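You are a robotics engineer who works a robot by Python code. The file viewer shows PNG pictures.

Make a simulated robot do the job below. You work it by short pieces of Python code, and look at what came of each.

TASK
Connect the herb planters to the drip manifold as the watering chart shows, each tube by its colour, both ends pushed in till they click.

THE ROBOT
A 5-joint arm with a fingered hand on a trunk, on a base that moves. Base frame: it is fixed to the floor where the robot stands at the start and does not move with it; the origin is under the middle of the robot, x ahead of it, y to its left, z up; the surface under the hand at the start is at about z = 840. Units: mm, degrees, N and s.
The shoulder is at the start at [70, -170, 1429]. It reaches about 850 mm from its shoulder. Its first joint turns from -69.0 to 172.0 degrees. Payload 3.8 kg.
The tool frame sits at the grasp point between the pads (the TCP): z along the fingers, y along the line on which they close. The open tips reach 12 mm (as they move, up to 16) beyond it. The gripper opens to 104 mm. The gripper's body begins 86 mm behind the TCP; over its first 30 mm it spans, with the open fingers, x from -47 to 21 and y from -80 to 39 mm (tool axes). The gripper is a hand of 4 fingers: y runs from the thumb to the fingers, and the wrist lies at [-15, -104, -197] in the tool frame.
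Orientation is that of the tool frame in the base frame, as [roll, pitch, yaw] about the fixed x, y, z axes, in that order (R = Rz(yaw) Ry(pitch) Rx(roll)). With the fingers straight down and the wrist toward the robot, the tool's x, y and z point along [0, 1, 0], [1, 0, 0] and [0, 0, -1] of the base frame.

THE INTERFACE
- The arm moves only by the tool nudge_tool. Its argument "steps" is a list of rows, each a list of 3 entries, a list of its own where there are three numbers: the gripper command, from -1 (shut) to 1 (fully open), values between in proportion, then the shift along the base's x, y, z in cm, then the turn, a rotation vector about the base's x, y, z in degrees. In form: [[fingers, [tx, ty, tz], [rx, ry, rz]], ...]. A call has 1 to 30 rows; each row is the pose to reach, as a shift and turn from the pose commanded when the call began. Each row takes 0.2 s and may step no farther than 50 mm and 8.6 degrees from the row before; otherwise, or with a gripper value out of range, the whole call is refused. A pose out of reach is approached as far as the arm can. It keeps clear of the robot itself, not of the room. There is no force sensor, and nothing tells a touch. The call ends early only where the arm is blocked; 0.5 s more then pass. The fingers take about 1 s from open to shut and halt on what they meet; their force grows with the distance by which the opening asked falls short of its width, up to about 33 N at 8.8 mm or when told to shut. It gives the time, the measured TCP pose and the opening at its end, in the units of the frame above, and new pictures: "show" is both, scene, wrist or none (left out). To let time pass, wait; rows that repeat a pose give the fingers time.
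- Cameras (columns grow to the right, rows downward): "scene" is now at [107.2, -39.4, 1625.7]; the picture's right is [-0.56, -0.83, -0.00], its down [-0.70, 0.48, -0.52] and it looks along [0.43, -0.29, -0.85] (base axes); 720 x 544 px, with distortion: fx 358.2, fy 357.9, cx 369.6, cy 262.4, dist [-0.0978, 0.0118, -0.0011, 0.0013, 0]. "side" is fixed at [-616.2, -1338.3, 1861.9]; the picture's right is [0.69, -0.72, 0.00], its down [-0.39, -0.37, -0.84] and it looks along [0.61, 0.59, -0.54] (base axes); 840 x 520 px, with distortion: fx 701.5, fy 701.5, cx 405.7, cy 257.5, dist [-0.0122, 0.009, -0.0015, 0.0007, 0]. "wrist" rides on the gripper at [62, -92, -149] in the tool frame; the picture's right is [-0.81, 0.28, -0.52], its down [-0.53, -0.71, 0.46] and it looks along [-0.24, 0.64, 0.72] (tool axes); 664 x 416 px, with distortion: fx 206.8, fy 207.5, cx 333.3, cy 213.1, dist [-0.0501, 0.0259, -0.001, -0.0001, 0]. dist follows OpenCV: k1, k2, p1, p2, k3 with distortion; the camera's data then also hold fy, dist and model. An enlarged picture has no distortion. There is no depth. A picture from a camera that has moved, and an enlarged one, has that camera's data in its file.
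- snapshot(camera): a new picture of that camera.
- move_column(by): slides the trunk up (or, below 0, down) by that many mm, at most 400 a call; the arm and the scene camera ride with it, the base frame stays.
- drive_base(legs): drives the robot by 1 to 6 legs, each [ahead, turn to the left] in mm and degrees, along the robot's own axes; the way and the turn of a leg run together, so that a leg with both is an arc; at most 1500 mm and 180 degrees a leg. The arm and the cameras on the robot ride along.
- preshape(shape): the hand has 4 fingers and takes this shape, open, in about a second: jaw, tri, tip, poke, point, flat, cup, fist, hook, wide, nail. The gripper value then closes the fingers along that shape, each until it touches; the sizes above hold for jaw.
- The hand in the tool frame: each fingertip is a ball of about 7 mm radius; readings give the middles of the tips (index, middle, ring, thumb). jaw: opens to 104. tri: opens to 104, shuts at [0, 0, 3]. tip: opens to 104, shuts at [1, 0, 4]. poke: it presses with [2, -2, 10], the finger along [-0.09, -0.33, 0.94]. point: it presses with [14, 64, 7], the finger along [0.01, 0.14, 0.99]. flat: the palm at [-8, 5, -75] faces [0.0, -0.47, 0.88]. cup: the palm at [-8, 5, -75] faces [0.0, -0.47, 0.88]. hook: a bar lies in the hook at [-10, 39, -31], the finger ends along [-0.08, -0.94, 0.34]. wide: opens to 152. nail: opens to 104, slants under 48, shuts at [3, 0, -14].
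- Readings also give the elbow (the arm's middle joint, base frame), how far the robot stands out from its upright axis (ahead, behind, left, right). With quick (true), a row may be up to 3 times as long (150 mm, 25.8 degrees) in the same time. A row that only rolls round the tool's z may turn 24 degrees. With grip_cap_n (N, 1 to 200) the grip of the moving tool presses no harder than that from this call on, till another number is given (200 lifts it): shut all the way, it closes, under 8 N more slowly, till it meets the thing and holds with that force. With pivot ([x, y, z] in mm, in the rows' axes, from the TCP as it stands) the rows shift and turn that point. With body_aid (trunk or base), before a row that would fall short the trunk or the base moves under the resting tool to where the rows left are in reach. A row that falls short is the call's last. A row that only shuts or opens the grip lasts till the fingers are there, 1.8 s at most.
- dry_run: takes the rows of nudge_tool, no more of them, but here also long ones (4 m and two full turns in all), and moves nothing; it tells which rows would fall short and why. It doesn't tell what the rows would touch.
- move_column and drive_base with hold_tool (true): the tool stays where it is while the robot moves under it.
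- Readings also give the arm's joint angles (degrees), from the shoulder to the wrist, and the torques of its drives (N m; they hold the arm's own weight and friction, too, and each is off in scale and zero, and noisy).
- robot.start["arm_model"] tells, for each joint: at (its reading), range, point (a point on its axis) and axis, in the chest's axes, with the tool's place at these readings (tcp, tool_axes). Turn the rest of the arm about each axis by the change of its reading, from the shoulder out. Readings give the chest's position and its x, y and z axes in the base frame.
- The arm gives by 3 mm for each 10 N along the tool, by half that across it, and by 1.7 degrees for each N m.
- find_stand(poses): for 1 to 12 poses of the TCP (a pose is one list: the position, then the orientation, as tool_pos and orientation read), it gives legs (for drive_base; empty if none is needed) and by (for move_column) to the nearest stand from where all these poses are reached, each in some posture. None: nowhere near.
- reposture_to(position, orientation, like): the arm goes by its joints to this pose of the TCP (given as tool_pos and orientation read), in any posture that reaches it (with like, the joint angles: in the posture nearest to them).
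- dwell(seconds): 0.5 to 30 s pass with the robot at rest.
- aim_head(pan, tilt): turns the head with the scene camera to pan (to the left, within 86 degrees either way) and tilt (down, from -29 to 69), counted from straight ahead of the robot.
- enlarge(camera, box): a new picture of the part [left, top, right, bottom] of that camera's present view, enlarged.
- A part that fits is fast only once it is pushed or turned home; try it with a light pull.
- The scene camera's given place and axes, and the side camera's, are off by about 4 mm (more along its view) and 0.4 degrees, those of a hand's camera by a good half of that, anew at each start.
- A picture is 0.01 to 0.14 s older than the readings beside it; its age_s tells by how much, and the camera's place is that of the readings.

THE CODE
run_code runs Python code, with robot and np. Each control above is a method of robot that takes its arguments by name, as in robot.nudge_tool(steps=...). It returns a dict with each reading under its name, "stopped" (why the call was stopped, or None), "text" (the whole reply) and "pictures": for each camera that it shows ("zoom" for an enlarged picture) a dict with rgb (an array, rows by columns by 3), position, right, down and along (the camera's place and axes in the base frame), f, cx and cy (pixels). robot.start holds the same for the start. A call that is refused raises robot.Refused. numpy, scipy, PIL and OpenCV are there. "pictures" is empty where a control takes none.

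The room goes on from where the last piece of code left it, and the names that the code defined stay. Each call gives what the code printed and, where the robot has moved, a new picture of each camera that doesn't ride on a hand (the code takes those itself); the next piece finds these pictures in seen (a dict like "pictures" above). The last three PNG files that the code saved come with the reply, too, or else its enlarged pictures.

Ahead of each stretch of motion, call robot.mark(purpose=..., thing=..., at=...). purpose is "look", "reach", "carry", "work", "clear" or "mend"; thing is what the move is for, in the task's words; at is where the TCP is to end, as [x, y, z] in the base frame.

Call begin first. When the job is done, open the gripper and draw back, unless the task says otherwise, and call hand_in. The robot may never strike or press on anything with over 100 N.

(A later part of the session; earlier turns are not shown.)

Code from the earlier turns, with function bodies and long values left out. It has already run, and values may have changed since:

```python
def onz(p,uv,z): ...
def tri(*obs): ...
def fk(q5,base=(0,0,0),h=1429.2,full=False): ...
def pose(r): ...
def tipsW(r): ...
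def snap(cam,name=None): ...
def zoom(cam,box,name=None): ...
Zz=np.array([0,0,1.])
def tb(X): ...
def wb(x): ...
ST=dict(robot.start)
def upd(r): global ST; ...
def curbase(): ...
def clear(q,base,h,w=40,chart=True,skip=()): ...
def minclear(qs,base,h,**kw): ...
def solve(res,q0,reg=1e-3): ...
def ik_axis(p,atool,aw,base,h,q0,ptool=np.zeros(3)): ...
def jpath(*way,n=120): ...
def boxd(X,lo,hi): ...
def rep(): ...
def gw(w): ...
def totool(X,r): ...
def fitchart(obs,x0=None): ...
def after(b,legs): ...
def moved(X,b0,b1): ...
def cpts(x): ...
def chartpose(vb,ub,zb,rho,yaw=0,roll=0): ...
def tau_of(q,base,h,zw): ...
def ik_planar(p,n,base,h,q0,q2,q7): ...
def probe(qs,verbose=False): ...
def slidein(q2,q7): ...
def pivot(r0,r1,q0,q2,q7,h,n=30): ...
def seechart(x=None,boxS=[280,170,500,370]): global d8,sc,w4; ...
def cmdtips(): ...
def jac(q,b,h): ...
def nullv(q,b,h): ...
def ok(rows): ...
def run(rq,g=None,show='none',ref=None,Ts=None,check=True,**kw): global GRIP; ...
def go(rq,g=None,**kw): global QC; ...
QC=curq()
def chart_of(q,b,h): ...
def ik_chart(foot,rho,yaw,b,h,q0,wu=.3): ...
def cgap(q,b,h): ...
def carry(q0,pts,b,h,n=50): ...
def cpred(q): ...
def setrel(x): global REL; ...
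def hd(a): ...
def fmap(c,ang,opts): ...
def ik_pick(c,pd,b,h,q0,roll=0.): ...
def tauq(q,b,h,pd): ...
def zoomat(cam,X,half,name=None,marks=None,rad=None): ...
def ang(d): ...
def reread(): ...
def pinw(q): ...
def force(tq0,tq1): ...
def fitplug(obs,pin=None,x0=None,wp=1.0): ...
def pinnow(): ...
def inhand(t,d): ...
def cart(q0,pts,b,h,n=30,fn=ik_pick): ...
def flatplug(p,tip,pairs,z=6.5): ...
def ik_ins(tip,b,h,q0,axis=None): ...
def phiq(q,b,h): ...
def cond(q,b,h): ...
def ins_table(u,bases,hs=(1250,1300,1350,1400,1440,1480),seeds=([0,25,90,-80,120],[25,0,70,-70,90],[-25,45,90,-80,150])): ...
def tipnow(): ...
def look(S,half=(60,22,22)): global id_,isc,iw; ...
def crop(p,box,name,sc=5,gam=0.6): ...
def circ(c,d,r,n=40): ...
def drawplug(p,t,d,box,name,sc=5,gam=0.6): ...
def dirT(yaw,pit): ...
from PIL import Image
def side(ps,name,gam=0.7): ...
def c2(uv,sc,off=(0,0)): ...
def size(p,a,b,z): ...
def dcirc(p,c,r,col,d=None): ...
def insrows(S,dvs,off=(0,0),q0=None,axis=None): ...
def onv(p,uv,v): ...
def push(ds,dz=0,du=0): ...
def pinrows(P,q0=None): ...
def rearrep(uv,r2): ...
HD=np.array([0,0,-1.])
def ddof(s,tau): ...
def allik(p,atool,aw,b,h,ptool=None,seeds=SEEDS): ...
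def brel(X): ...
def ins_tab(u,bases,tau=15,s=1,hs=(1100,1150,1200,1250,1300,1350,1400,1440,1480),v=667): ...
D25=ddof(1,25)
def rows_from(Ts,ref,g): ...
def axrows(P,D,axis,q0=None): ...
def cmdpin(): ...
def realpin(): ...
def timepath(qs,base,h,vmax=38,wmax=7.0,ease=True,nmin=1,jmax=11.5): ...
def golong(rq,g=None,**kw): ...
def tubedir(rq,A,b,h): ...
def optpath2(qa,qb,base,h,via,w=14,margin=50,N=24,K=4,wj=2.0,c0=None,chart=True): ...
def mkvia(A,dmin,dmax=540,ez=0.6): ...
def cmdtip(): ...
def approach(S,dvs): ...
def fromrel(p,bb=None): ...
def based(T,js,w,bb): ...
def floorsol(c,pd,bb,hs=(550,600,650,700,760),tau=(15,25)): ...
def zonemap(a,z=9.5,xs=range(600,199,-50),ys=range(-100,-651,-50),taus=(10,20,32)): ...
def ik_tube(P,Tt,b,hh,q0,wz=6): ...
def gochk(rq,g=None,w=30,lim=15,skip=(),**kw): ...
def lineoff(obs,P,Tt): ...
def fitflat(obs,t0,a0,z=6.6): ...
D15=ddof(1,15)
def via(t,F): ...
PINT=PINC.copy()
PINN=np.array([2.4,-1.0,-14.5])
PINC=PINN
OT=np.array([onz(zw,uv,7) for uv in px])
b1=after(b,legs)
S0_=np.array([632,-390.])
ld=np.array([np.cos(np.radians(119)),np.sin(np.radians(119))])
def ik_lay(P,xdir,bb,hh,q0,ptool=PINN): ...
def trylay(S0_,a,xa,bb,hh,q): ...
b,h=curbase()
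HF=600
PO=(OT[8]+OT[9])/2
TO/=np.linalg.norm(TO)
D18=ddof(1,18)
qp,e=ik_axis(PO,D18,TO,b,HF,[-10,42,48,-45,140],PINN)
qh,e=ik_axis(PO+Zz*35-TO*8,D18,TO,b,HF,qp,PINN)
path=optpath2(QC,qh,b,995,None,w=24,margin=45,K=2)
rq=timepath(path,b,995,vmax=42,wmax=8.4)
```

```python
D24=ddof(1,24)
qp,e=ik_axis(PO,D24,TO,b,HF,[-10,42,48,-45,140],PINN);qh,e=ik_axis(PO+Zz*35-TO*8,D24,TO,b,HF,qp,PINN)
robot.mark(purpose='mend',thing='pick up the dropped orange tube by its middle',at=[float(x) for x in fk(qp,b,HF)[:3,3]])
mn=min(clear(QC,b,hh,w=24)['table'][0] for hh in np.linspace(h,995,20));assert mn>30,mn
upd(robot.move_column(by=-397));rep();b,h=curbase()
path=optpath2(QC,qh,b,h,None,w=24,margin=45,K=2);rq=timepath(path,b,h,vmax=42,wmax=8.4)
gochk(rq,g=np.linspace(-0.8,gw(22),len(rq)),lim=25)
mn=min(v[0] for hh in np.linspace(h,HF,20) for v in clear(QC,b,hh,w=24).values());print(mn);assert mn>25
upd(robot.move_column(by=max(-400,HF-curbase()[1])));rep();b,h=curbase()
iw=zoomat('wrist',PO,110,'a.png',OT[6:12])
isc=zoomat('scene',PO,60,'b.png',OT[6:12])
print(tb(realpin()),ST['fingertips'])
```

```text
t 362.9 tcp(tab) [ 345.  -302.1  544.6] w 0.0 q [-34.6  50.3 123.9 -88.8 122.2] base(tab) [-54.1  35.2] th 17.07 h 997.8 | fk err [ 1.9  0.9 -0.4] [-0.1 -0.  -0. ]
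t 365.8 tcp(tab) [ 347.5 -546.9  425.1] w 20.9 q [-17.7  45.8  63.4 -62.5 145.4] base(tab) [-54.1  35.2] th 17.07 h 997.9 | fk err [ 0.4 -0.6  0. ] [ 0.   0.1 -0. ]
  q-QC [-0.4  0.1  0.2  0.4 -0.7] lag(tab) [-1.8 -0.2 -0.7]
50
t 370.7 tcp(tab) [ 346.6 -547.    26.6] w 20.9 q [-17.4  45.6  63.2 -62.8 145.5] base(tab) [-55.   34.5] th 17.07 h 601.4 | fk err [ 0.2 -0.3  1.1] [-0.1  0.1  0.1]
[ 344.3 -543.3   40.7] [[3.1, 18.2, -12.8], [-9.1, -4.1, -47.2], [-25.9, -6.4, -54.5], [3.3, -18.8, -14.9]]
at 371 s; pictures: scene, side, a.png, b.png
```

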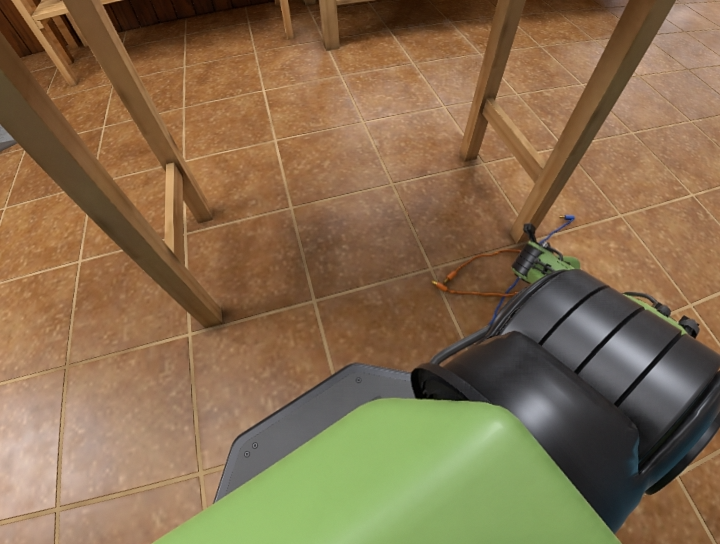

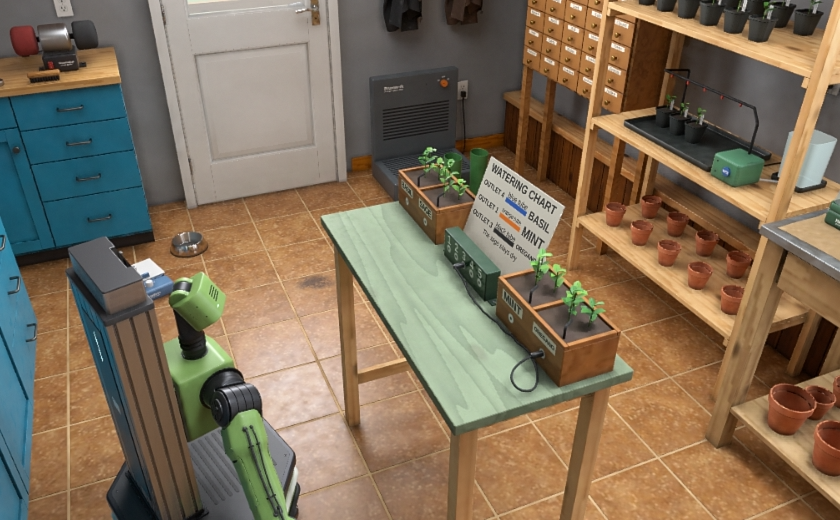

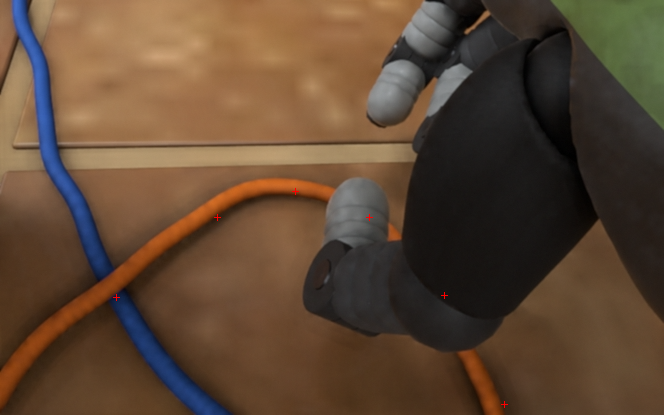

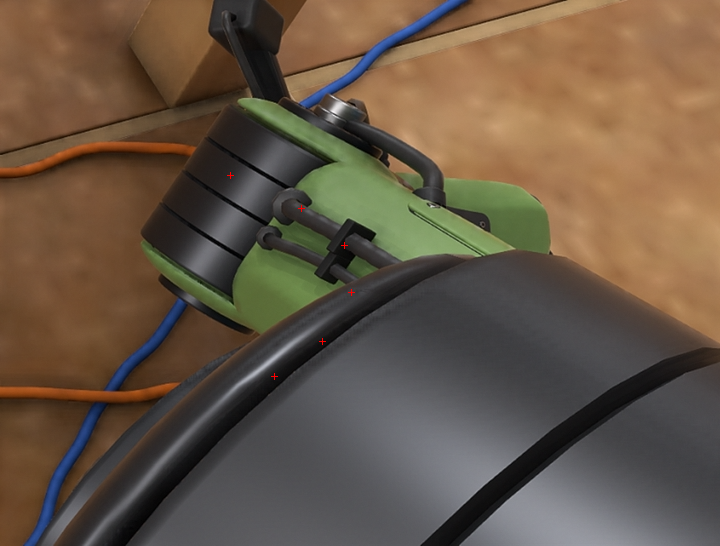

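```python
def avg(f,n=3):
    zs=[f() for i in range(n)];z=dict(zs[0]);z['rgb']=np.mean([k['rgb'] for k in zs],0).astype('uint8');return z
za=avg(lambda:zoomat('wrist',OT[7],62));crop(za,(0,0,664,415),'a.png',2,0.7)
w0=snap('wrist','b.png')
zb=avg(lambda:zoomat('wrist',OT[12],75));crop(zb,(0,0,664,415),'c.png',2,0.7)
```

```text
at 371 s; pictures: a.png, b.png, c.png
```

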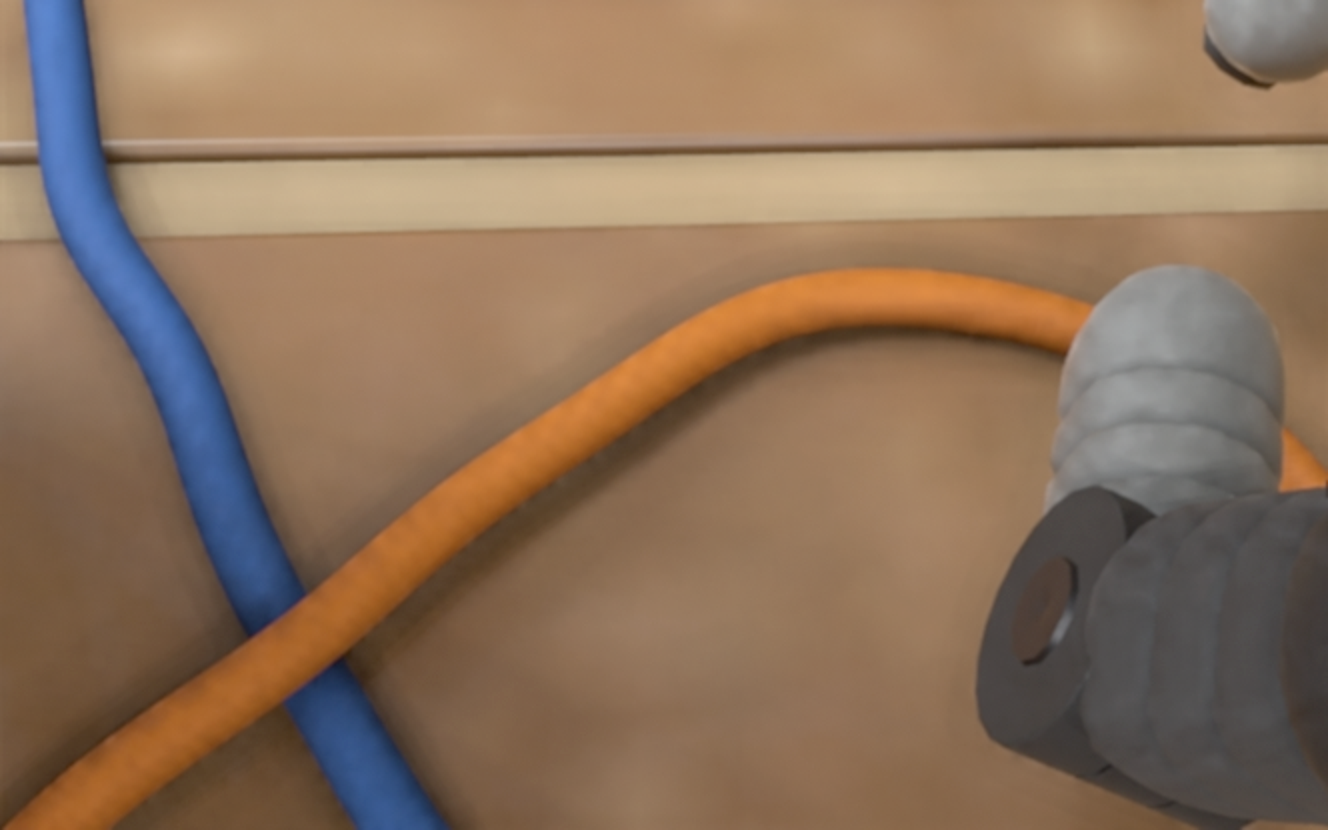

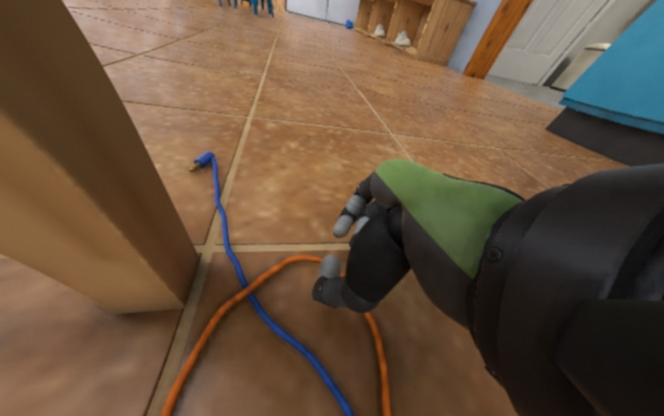

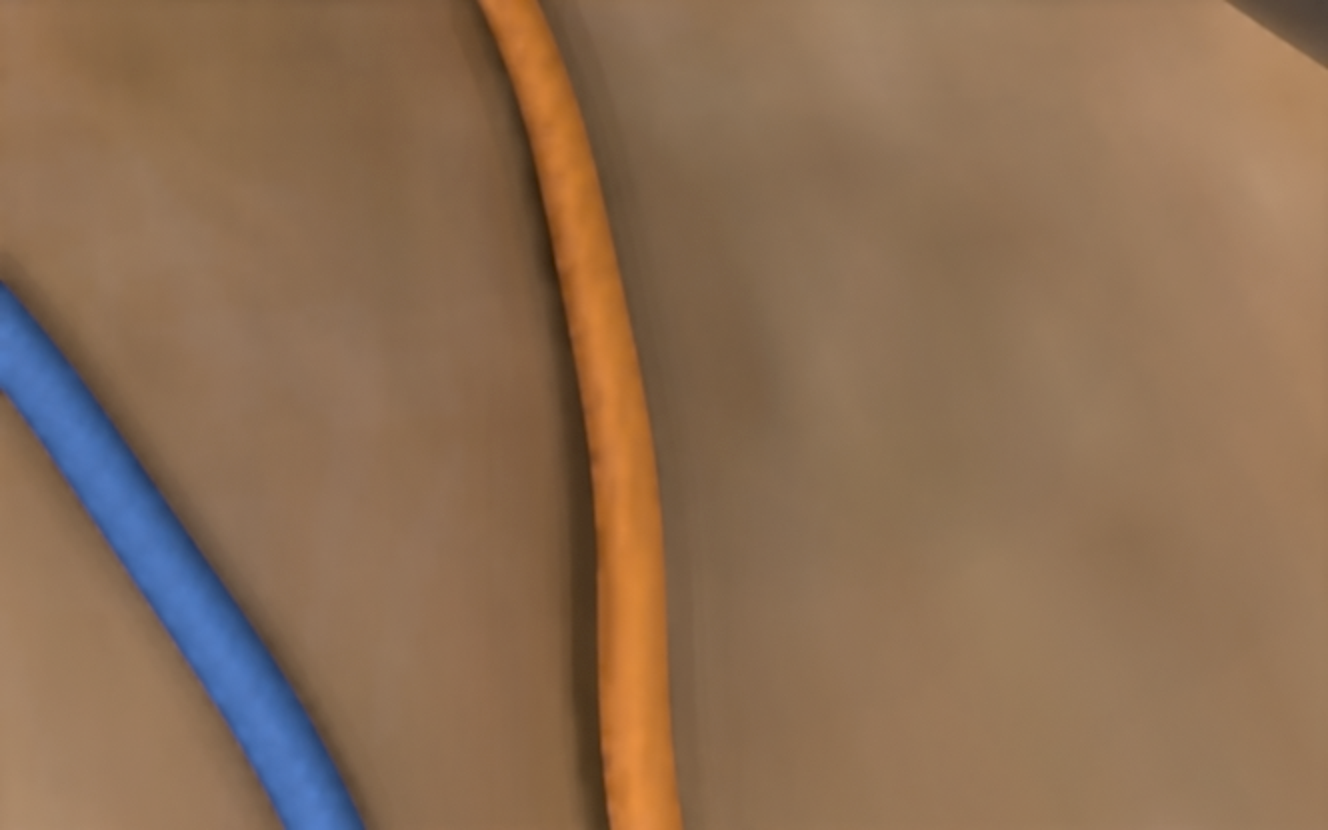

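```python
PO=onz(za,(440,147.5),4.5);A_=onz(za,(385,156),4.7);B_=onz(za,(495,152),4.3);TO=(A_-B_)/np.linalg.norm(A_-B_);TO[2]=0;print(tb(PO),ang(TO))
c=PO.copy();c[2]=8.8
for ta in (12,18,24):
    q,e=ik_axis(c,ddof(1,ta),TO,b,h,QC,PINN);print(ta,q.round(),'phi %.1f'%phiq(q,b,h),clear(q,b,h,w=22)['legR'])
```

```text
[ 370.8 -555.8    4.5] 0.6336318320367972
12 [ -9.  44.  46. -41. 116.] phi 5.7 (41, 4)
18 [-13.  45.  47. -35. 122.] phi 3.4 (49, 4)
24 [-15.  45.  47. -28. 128.] phi 0.3 (59, 4)
at 371 s; pictures: none, as the robot has not moved
```

```python
D26=ddof(1,26.5);c[2]=8.6
lag=realpin()-cmdpin();print('lag',tb(lag))
p0=cmdpin();p1=c-lag*0.7
rq=axrows([p0+(p1+Zz*22-p0)*0.55,p1+Zz*20,p1+Zz*9,p1+Zz*3,p1],D26,TO);print(rq[-1],phiq(rq[-1],b,h))
rq=np.vstack([timepath(jpath(QC,rq[1]),b,h,wmax=7.5,ease=False),rq[2:]])
tq0=np.array(ST['joint torques'])
gochk(rq,g=gw(18),w=18)
print('tips',tb(tipsW(ST)[[0,3]]),'pin',tb(realpin()),tb(c),'F',tb(force(tq0,ST['joint torques'])))
iw=zoomat('wrist',c,50,'a.png',np.array([PO]))
```

```text
lag [-2.3  0.8 -2.7]
[-15.7  45.5  46.3 -24.9 131. ] -1.125254798380172
t 373.3 tcp(tab) [ 375.2 -555.4   -5.1] w 18.0 q [-15.7  45.4  45.8 -24.1 130.2] base(tab) [-55.1  34.6] th 17.07 h 601.5 | fk err [-0.7 -1.2 -0.3] [ 0.  -0.  -0.1]
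  q-QC [ 0.  -0.1 -0.5  0.8 -0.8] lag(tab) [-1.8  0.1 -1.9]
tips [[ 371.6 -572.7    8.8]
 [ 370.4 -537.9   10.2]] pin [ 370.9 -554.7    9. ] [ 370.8 -555.8    8.6] F [ 4.3 -3.1 -7.2]
at 373 s; pictures: scene, side, a.png
```

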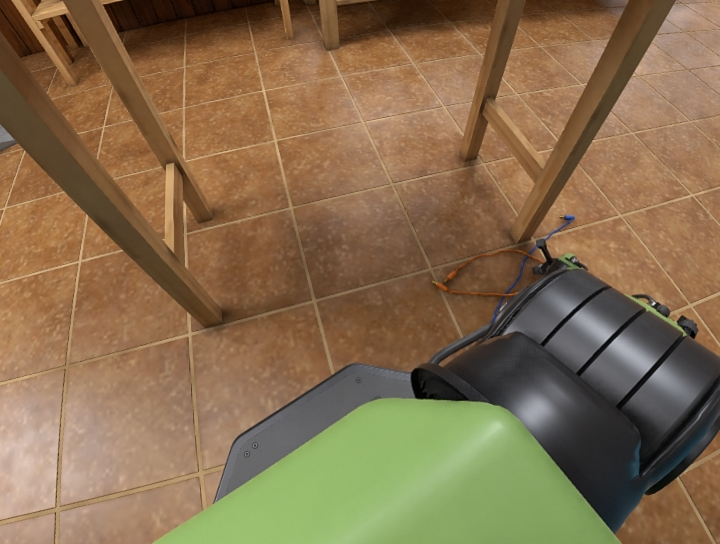

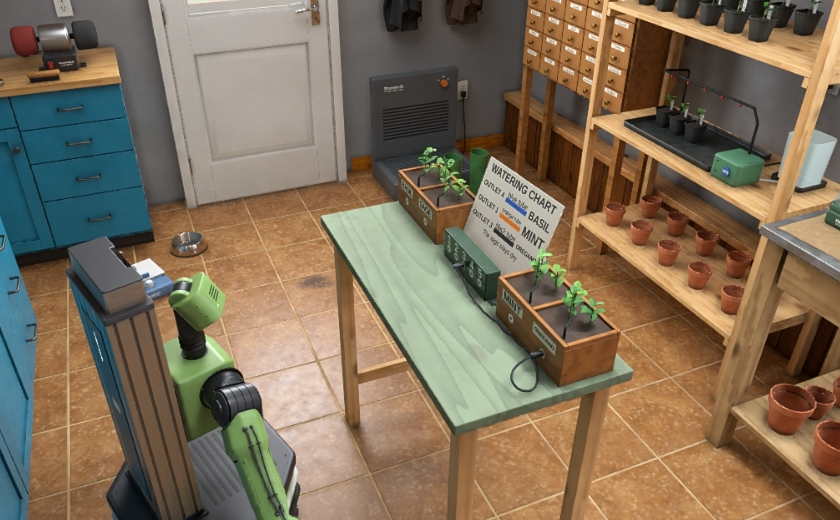

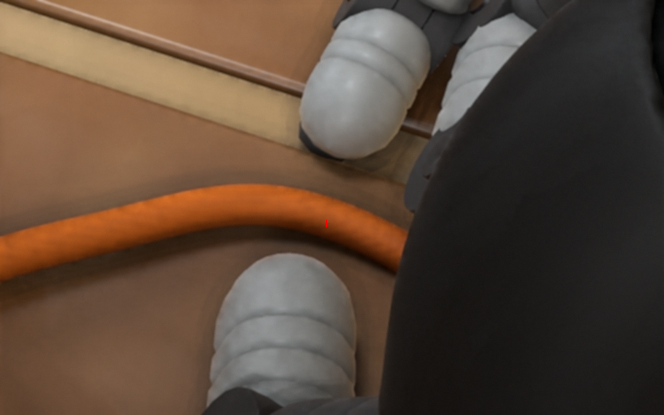

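```python
tq0=np.array(ST['joint torques'])
p=cmdpin()-Zz*2.0
go(axrows([p,p],D26,TO),g=[gw(18),-1],grip_cap_n=9)
print('tips',tb(tipsW(ST)[[0,3]]),ST['fingertips'],'F',tb(force(tq0,ST['joint torques'])))
wg0=zoomat('wrist',realpin(),50,'a.png')
go(axrows([p+Zz*z for z in (4,11,19,30,45,55)],D26,TO))
wg1=zoomat('wrist',realpin(),50,'b.png');iw=snap('wrist','c.png')
print(ST['fingertips'])
```

```text
t 374.2 tcp(tab) [ 373.8 -557.    -5. ] w 10.0 q [-15.3  45.3  45.  -23.8 129.8] base(tab) [-55.2  34.8] th 17.06 h 601.5 | fk err [-0.6 -1.3 -1.3] [-0.  0.  0.]
  q-QC [-0.1  0.  -0.4  0.5 -0.7] lag(tab) [-2.7 -1.7 -0.9]
tips [[ 371.2 -568.4    8.2]
 [ 369.5 -544.9   10.1]] [[3.3, 11.1, -13.3], [-9.1, -4.1, -47.2], [-24.5, -7.2, -55.4], [2.9, -12.5, -15.2]] F [-5.1  2.3 11.3]
t 375.9 tcp(tab) [ 376.1 -557.6   47.3] w 0.0 q [-28.3  53.   65.  -36.9 140.8] base(tab) [-55.   34.5] th 17.07 h 601.5 | fk err [-0.2  0.   1.1] [-0.  -0.1  0. ]
  q-QC [-0.  -0.1 -0.1  0.1 -0.7] lag(tab) [-1.2  0.3 -1.2]
[[4.8, 4.7, -13.2], [-9.1, -3.3, -55.3], [-25.1, -5.9, -63.0], [3.1, -9.7, -14.0]]
at 376 s; pictures: scene, side, a.png, b.png, c.png
```

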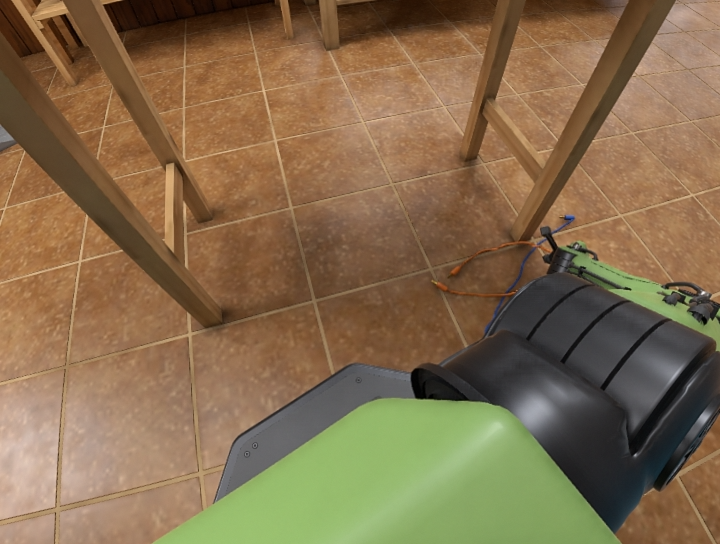

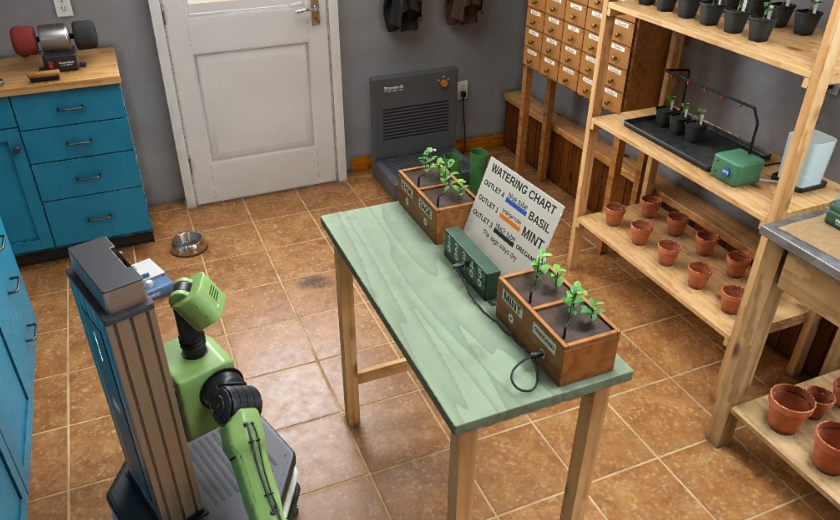

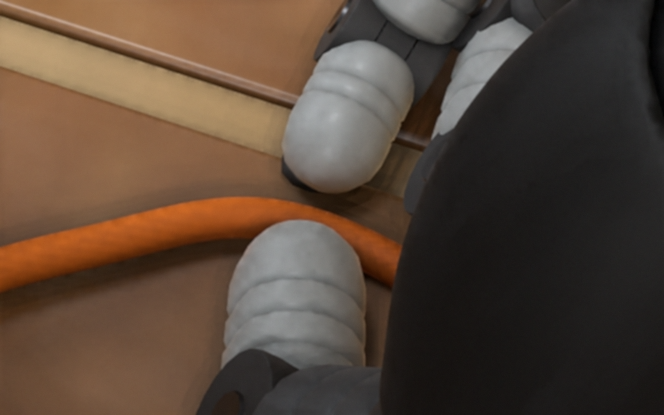

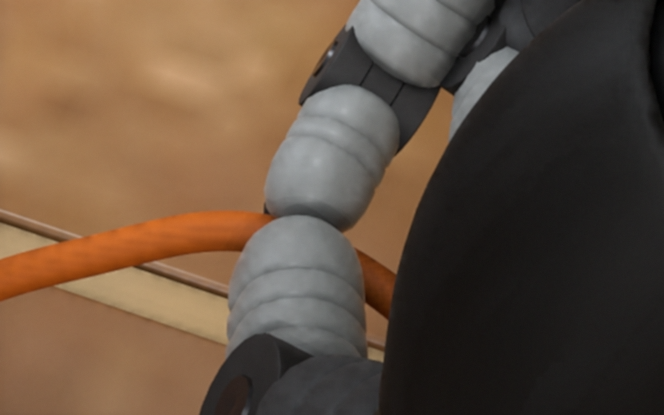

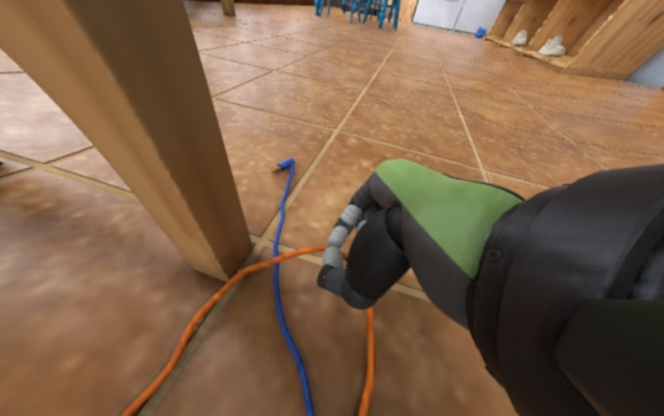

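```python
b,h=curbase()
qc,e=ik_axis(wb([300,-330,205]),ddof(1,5),dirT(15,0),b,h,[-35,50,124,-88,122],PINC);print(qc,e)
path=optpath2(QC,qc,b,h,via,K=2,margin=50)
rq=timepath(path,b,h,vmax=34,wmax=7)
bc=[based(*fk(q,b,h,True),14,b)[0].min().round() for q in rq];print(bc,minclear(rq,b,h,w=14)['legR']);assert min(bc)>25
mc=[clear(qc,b,hh,w=14)['table'][0] for hh in range(600,1490,25)];print(min(mc));assert min(mc)>35
robot.mark(purpose='mend',thing='carry the orange tube back onto the table',at=[float(x) for x in wb([465,-290,860])])
gochk(rq,w=14,lim=25)
wa=zoomat('wrist',realpin(),50,'a.png')
upd(robot.move_column(by=400));rep()
wa=zoomat('wrist',realpin(),50,'b.png');iw=snap('wrist','c.png')
```

```text
[ -41.6   58.1  132.2 -104.   128.8] 8.441725603919681e-06
[np.float64(147.0), np.float64(144.0), np.float64(131.0), np.float64(113.0), np.float64(106.0), np.float64(101.0), np.float64(98.0), np.float64(93.0), np.float64(92.0), np.float64(92.0)] (64, 7)
91
t 378.4 tcp(tab) [ 299.6 -333.6  189.2] w 0.0 q [ -42.    58.1  132.  -103.6  128.4] base(tab) [-55.   34.5] th 17.07 h 601.5 | fk err [-1.6 -0.1 -0.4] [-0.1 -0.  -0. ]
  q-QC [-0.4 -0.  -0.2  0.4 -0.4] lag(tab) [-1.8 -0.3 -2. ]
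t 384.3 tcp(tab) [ 297.6 -334.5  587.8] w 0.0 q [ -42.2   58.6  132.6 -104.2  128.8] base(tab) [-55.2  34.1] th 17.07 h 997.7 | fk err [ 0.3 -0.2  0.7] [-0.1 -0.1  0.1]
at 385 s; pictures: scene, side, a.png, b.png, c.png
```

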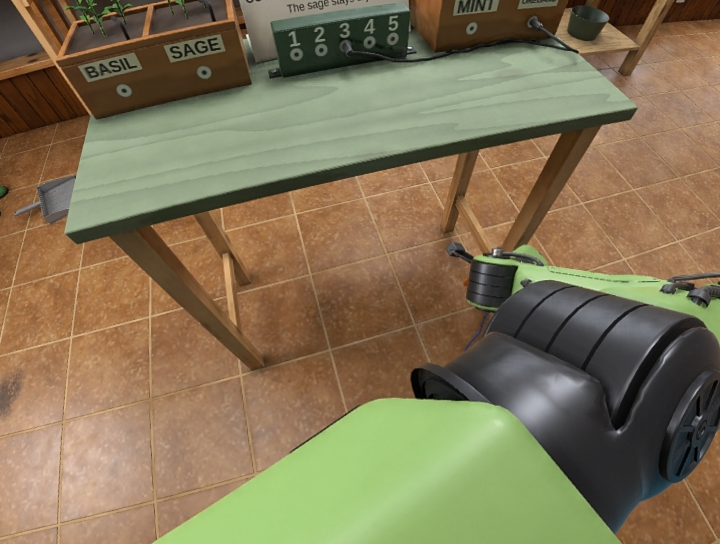

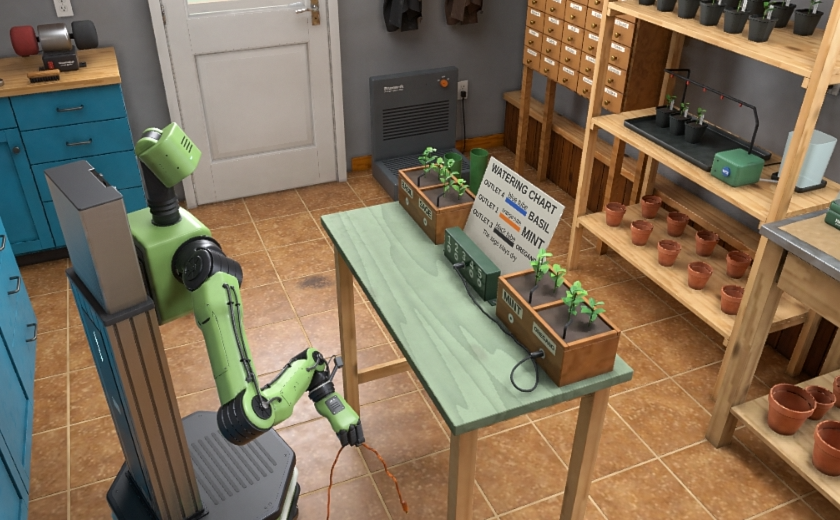

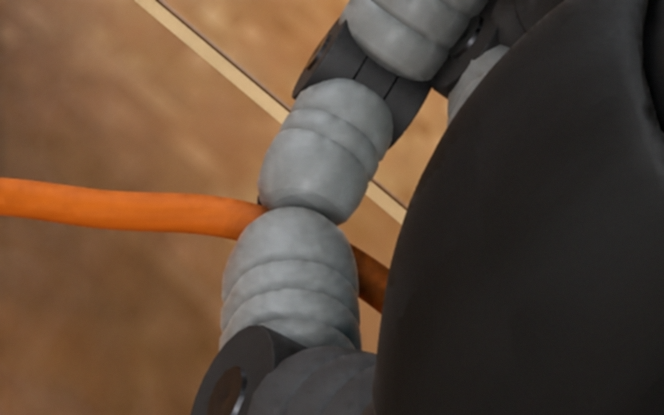

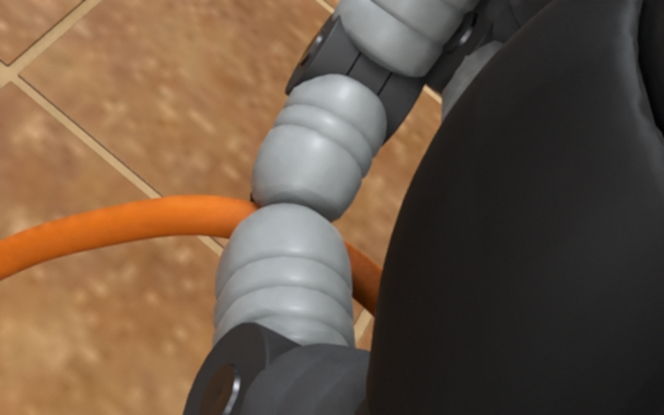

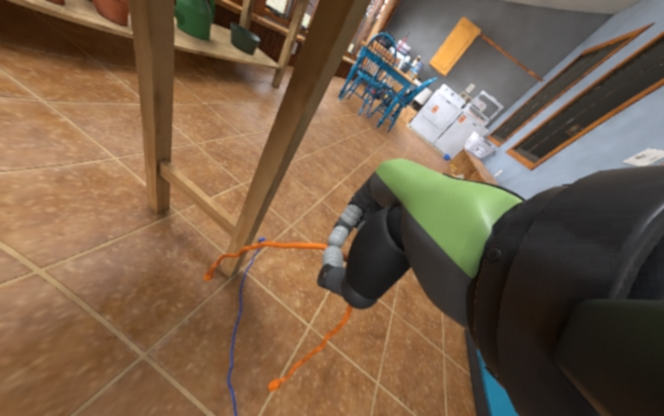

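```python
sd=snap('side');A_,e=tri((iw,(209,275)),(sd,(405,508)));print('front plug',tb(A_),e,'P',tb(realpin()))
for z in (250,280,310):print(z,tb(onz(iw,(275,385),z)))
print([tb(tri((iw,a),(sd,c))[0]).round() for a,c in (((347,318),(335,462)),)])
T=pose(ST);print('x',tb(T[:3,0]),'z',tb(T[:3,2]))
zoom('side',[290,420,450,519],'a.png');
```

```text
front plug [ 421.7 -355.1  324.2] [2.4, 2.4] P [ 297.7 -330.4  601.9]
250 [ 207.  -316.7  250. ]
280 [ 213.8 -309.5  280. ]
310 [ 220.7 -302.2  310. ]
[array([ 247., -324.,  542.])]
x [1.  0.3 0.1] z [ 0.1 -0.2 -1. ]
at 389 s; pictures: a.png
```

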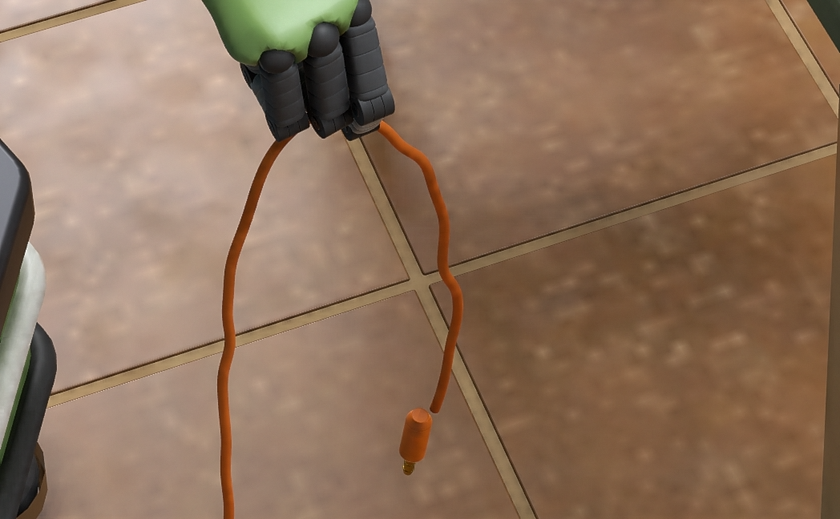

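```python
ims=[]
for i in range(6):
    z=zoom('side',[345,470,425,519]);ims.append(z['rgb'][::2,::2])
Image.fromarray(np.vstack([np.hstack(ims[:3]),np.hstack(ims[3:])])).save('a.png')
ims=[]
for i in range(6):
    z=zoom('wrist',[185,240,305,400]);ims.append(z['rgb']);
print(ims[0].shape)
Image.fromarray(np.hstack(ims)).save('b.png')
```

```text
(415, 664, 3)
at 395 s; pictures: a.png
```

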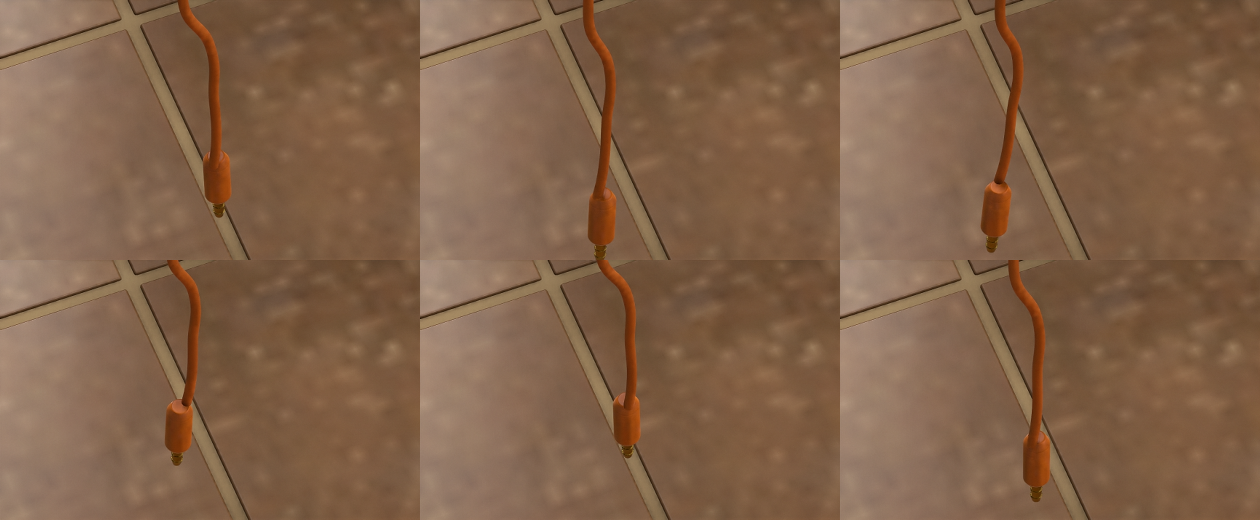

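```python
b,h=curbase()
LAY=[(285,-250,1110,25),(290,-60,1175,25),(400,60,1185,25),(490,88,1170,25),(495,88,1138,27),(494,0,1115,33),(493,-90,1080,40),(492,-175,1030,46),(491,-235,970,51),(490,-275,910,55),(490,-298,860,56)]
for hh in (1398,1485):
    q=QC.copy();print(hh)
    for v,u,z,a in LAY:
        q,e=ik_lay(wb([v,u,z]),dirT(a,5),b,hh,q);T=fk(q,b,hh)
        print('  ',v,u,z,q.round(),'err %.0f x dir %.0f xz %.2f phi %.0f'%(np.linalg.norm(T[:3,3]+T[:3,:3]@PINN-wb([v,u,z])),ang(T[:3,0]),T[2,0],phiq(q,b,hh)),clear(q,b,hh,w=10)['table'])
```

```text
1398
   285 -250 1110 [ -21.   47.  143. -114.   -5.] err 52 x dir 135 xz -0.68 phi -30 (232, 6)
   290 -60 1175 [   4.    6.  143. -114.  -24.] err 120 x dir 128 xz -0.32 phi -8 (232, 7)
   400 60 1185 [  16.   -6.  143. -114.   23.] err 13 x dir 92 xz 0.37 phi 4 (299, 12)
   490 88 1170 [  24.   -4.  125. -111.   60.] err 0 x dir 53 xz 0.57 phi -16 (281, 12)
   495 88 1138 [  24.   -4.  119. -110.   60.] err 0 x dir 52 xz 0.50 phi -19 (273, 7)
   494 0 1115 [  18.    8.  124. -110.   59.] err 0 x dir 53 xz 0.39 phi -11 (250, 7)
   493 -90 1080 [  13.   20.  122. -109.   61.] err 0 x dir 50 xz 0.21 phi -6 (215, 7)
   492 -175 1030 [   5.   30.  116. -100.   64.] err 0 x dir 47 xz 0.07 phi -1 (165, 7)
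   491 -235 970 [ -4.  36. 107. -83.  68.] err 0 x dir 49 xz 0.03 phi 3 (105, 10)
   490 -275 910 [ -8.  37.  95. -66.  68.] err 0 x dir 53 xz 0.03 phi 4 (45, 10)
   490 -298 860 [ -7.  35.  83. -53.  65.] err 0 x dir 54 xz 0.03 phi 3 (-5, 10)
1485
   285 -250 1110 [ -34.   47.  143. -111.  108.] err 2 x dir 26 xz 0.01 phi 3 (282, 7)
   290 -60 1175 [  -5.    6.  143. -114.  -13.] err 55 x dir 120 xz -0.20 phi -15 (283, 7)
   400 60 1185 [   7.   -5.  136. -111.   59.] err 1 x dir 51 xz 0.49 phi -21 (320, 7)
   490 88 1170 [  21.   -3.  112. -109.   65.] err 0 x dir 45 xz 0.40 phi -26 (303, 7)
   495 88 1138 [  22.   -3.  105. -108.   66.] err 0 x dir 43 xz 0.32 phi -30 (271, 7)
   494 0 1115 [  16.    7.  110. -105.   63.] err 0 x dir 46 xz 0.26 phi -20 (248, 7)
   493 -90 1080 [  8.  17. 110. -97.  62.] err 0 x dir 48 xz 0.17 phi -11 (214, 7)
   492 -175 1030 [  0.  26. 104. -83.  65.] err 0 x dir 49 xz 0.10 phi -4 (165, 7)
   491 -235 970 [ -4.  30.  92. -66.  65.] err 0 x dir 52 xz 0.06 phi -1 (105, 7)
   490 -275 910 [ -3.  30.  76. -49.  61.] err 0 x dir 55 xz 0.05 phi 0 (45, 10)
   490 -298 860 [  1.  29.  59. -35.  58.] err 0 x dir 56 xz 0.06 phi 0 (-5, 10)
at 395 s; pictures: none, as the robot has not moved
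```

```python
def legs_of(T):
    P=T[:3,3]+T[:3,:3]@PINN;a=np.radians(ang(T[:3,0])-25);d=np.array([np.cos(a),np.sin(a),0]);P=tb(P)
    return P,P+126*d-[0,0,300],P-87*d-[0,0,345]
def vialeg(t,F):
    r=[]
    for T,js in F:
        P,Fp,Rp=legs_of(T);r+=[4*max(0,min(Fp[0]-412,868-Fp[2])),2*max(0,Rp[0]-420),150*max(0,T[2,2]+0.7),150*max(0,abs(T[2,1])-0.5)]
    return np.array(r)
res_={}
for hh in (1398,1485):
    qa,e=ik_lay(wb([492,70,1175]),dirT(35,5),b,hh,[22,-3,115,-109,65])
    best=None
    for c0 in (None,np.r_[[0,25,0,0,-40],np.zeros(15)],np.r_[[0,30,-10,0,20],np.zeros(15)]):
        path=optpath2(QC,qa,b,hh,vialeg,w=10,margin=50,K=4,c0=c0,N=30)
        cost=np.sum(vialeg(None,[fk(q,b,hh,True) for q in path])**2)**.5;L=np.abs(np.diff(path,axis=0)).max(1).sum();print(hh,round(cost),round(L))
        if best is None or cost+L*0.3<best[0]:best=(cost+L*0.3,path)
    res_[hh]=best[1]
    for q in timepath(best[1],b,hh,vmax=36,wmax=7)[::2]:
        T=fk(q,b,hh);print('  ',q.round(),[x.round().tolist() for x in legs_of(T)],'zz %.2f phi %.0f'%(T[2,2],phiq(q,b,hh)))
```

```text
1398 130 206
1398 167 184
1398 231 184
   [ -41.   56.  133. -104.  124.] [[296.0, -319.0, 999.0], [421.0, -335.0, 699.0], [210.0, -309.0, 654.0]] zz -0.98 phi 10
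   [ -37.   49.  136. -106.  107.] [[285.0, -278.0, 992.0], [411.0, -273.0, 692.0], [198.0, -282.0, 647.0]] zz -1.00 phi 4
   [ -32.   41.  139. -107.   87.] [[284.0, -234.0, 992.0], [406.0, -202.0, 692.0], [200.0, -256.0, 647.0]] zz -0.99 phi -3
   [ -25.   34.  140. -108.   68.] [[296.0, -192.0, 998.0], [407.0, -132.0, 698.0], [219.0, -234.0, 653.0]] zz -0.98 phi -7
   [ -18.   27.  140. -109.   49.] [[317.0, -153.0, 1009.0], [410.0, -68.0, 709.0], [253.0, -212.0, 664.0]] zz -0.97 phi -10
   [ -10.   21.  140. -110.   31.] [[342.0, -114.0, 1027.0], [412.0, -9.0, 727.0], [294.0, -186.0, 682.0]] zz -0.97 phi -10
   [  -3.   14.  139. -110.   14.] [[368.0, -74.0, 1052.0], [411.0, 44.0, 752.0], [337.0, -156.0, 707.0]] zz -0.98 phi -8
   [   5.    7.  140. -111.   -1.] [[392.0, -32.0, 1087.0], [409.0, 93.0, 787.0], [380.0, -118.0, 742.0]] zz -0.99 phi -4
   [  12.    0.  140. -111.  -11.] [[415.0, 12.0, 1135.0], [414.0, 138.0, 835.0], [416.0, -75.0, 790.0]] zz -0.99 phi 4
   [  18.   -2.  140. -111.   -2.] [[433.0, 35.0, 1173.0], [447.0, 161.0, 873.0], [424.0, -51.0, 828.0]] zz -0.99 phi 10
   [  19.   -0.  139. -111.   12.] [[446.0, 37.0, 1180.0], [482.0, 158.0, 880.0], [421.0, -47.0, 835.0]] zz -0.97 phi 9
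   [  20.    1.  137. -111.   27.] [[459.0, 36.0, 1181.0], [518.0, 148.0, 881.0], [419.0, -41.0, 836.0]] zz -0.95 phi 6
   [  22.    2.  133. -111.   41.] [[475.0, 41.0, 1179.0], [556.0, 137.0, 879.0], [419.0, -26.0, 834.0]] zz -0.90 phi -0
   [  24.   -1.  128. -111.   51.] [[490.0, 63.0, 1175.0], [588.0, 142.0, 875.0], [422.0, 8.0, 830.0]] zz -0.85 phi -8
1485 96 166
1485 126 120
1485 139 128
   [ -41.   57.  133. -105.  125.] [[295.0, -323.0, 1088.0], [420.0, -338.0, 788.0], [209.0, -313.0, 743.0]] zz -0.98 phi 11
   [ -40.   54.  137. -107.  110.] [[281.0, -298.0, 1090.0], [407.0, -293.0, 790.0], [194.0, -302.0, 745.0]] zz -0.99 phi 7
   [ -37.   51.  139. -109.   93.] [[278.0, -277.0, 1094.0], [400.0, -247.0, 794.0], [193.0, -298.0, 749.0]] zz -0.97 phi 3
   [ -32.   48.  140. -110.   74.] [[287.0, -261.0, 1101.0], [400.0, -204.0, 801.0], [210.0, -300.0, 756.0]] zz -0.94 phi -1
   [ -26.   45.  140. -111.   56.] [[306.0, -245.0, 1112.0], [402.0, -163.0, 812.0], [240.0, -302.0, 767.0]] zz -0.91 phi -4
   [ -19.   41.  140. -111.   37.] [[332.0, -226.0, 1127.0], [404.0, -123.0, 827.0], [282.0, -298.0, 782.0]] zz -0.88 phi -7
   [  -9.   35.  140. -111.   18.] [[366.0, -194.0, 1151.0], [411.0, -76.0, 851.0], [335.0, -275.0, 806.0]] zz -0.87 phi -8
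   [  -0.   26.  139. -111.   13.] [[399.0, -138.0, 1171.0], [442.0, -20.0, 871.0], [370.0, -220.0, 826.0]] zz -0.94 phi -4
   [   5.   19.  136. -111.   20.] [[421.0, -94.0, 1174.0], [479.0, 18.0, 874.0], [381.0, -171.0, 829.0]] zz -0.99 phi -2
   [  10.   14.  131. -111.   30.] [[443.0, -54.0, 1172.0], [517.0, 48.0, 872.0], [392.0, -125.0, 827.0]] zz -1.00 phi -4
   [  15.    8.  124. -110.   40.] [[465.0, -11.0, 1171.0], [554.0, 78.0, 871.0], [403.0, -72.0, 826.0]] zz -0.97 phi -9
   [  19.    2.  118. -109.   51.] [[484.0, 41.0, 1172.0], [588.0, 112.0, 872.0], [413.0, -9.0, 827.0]] zz -0.90 phi -16
   [  21.   -1.  114. -109.   56.] [[492.0, 70.0, 1175.0], [603.0, 130.0, 875.0], [416.0, 28.0, 830.0]] zz -0.85 phi -21
at 395 s; pictures: none, as the robot has not moved
```

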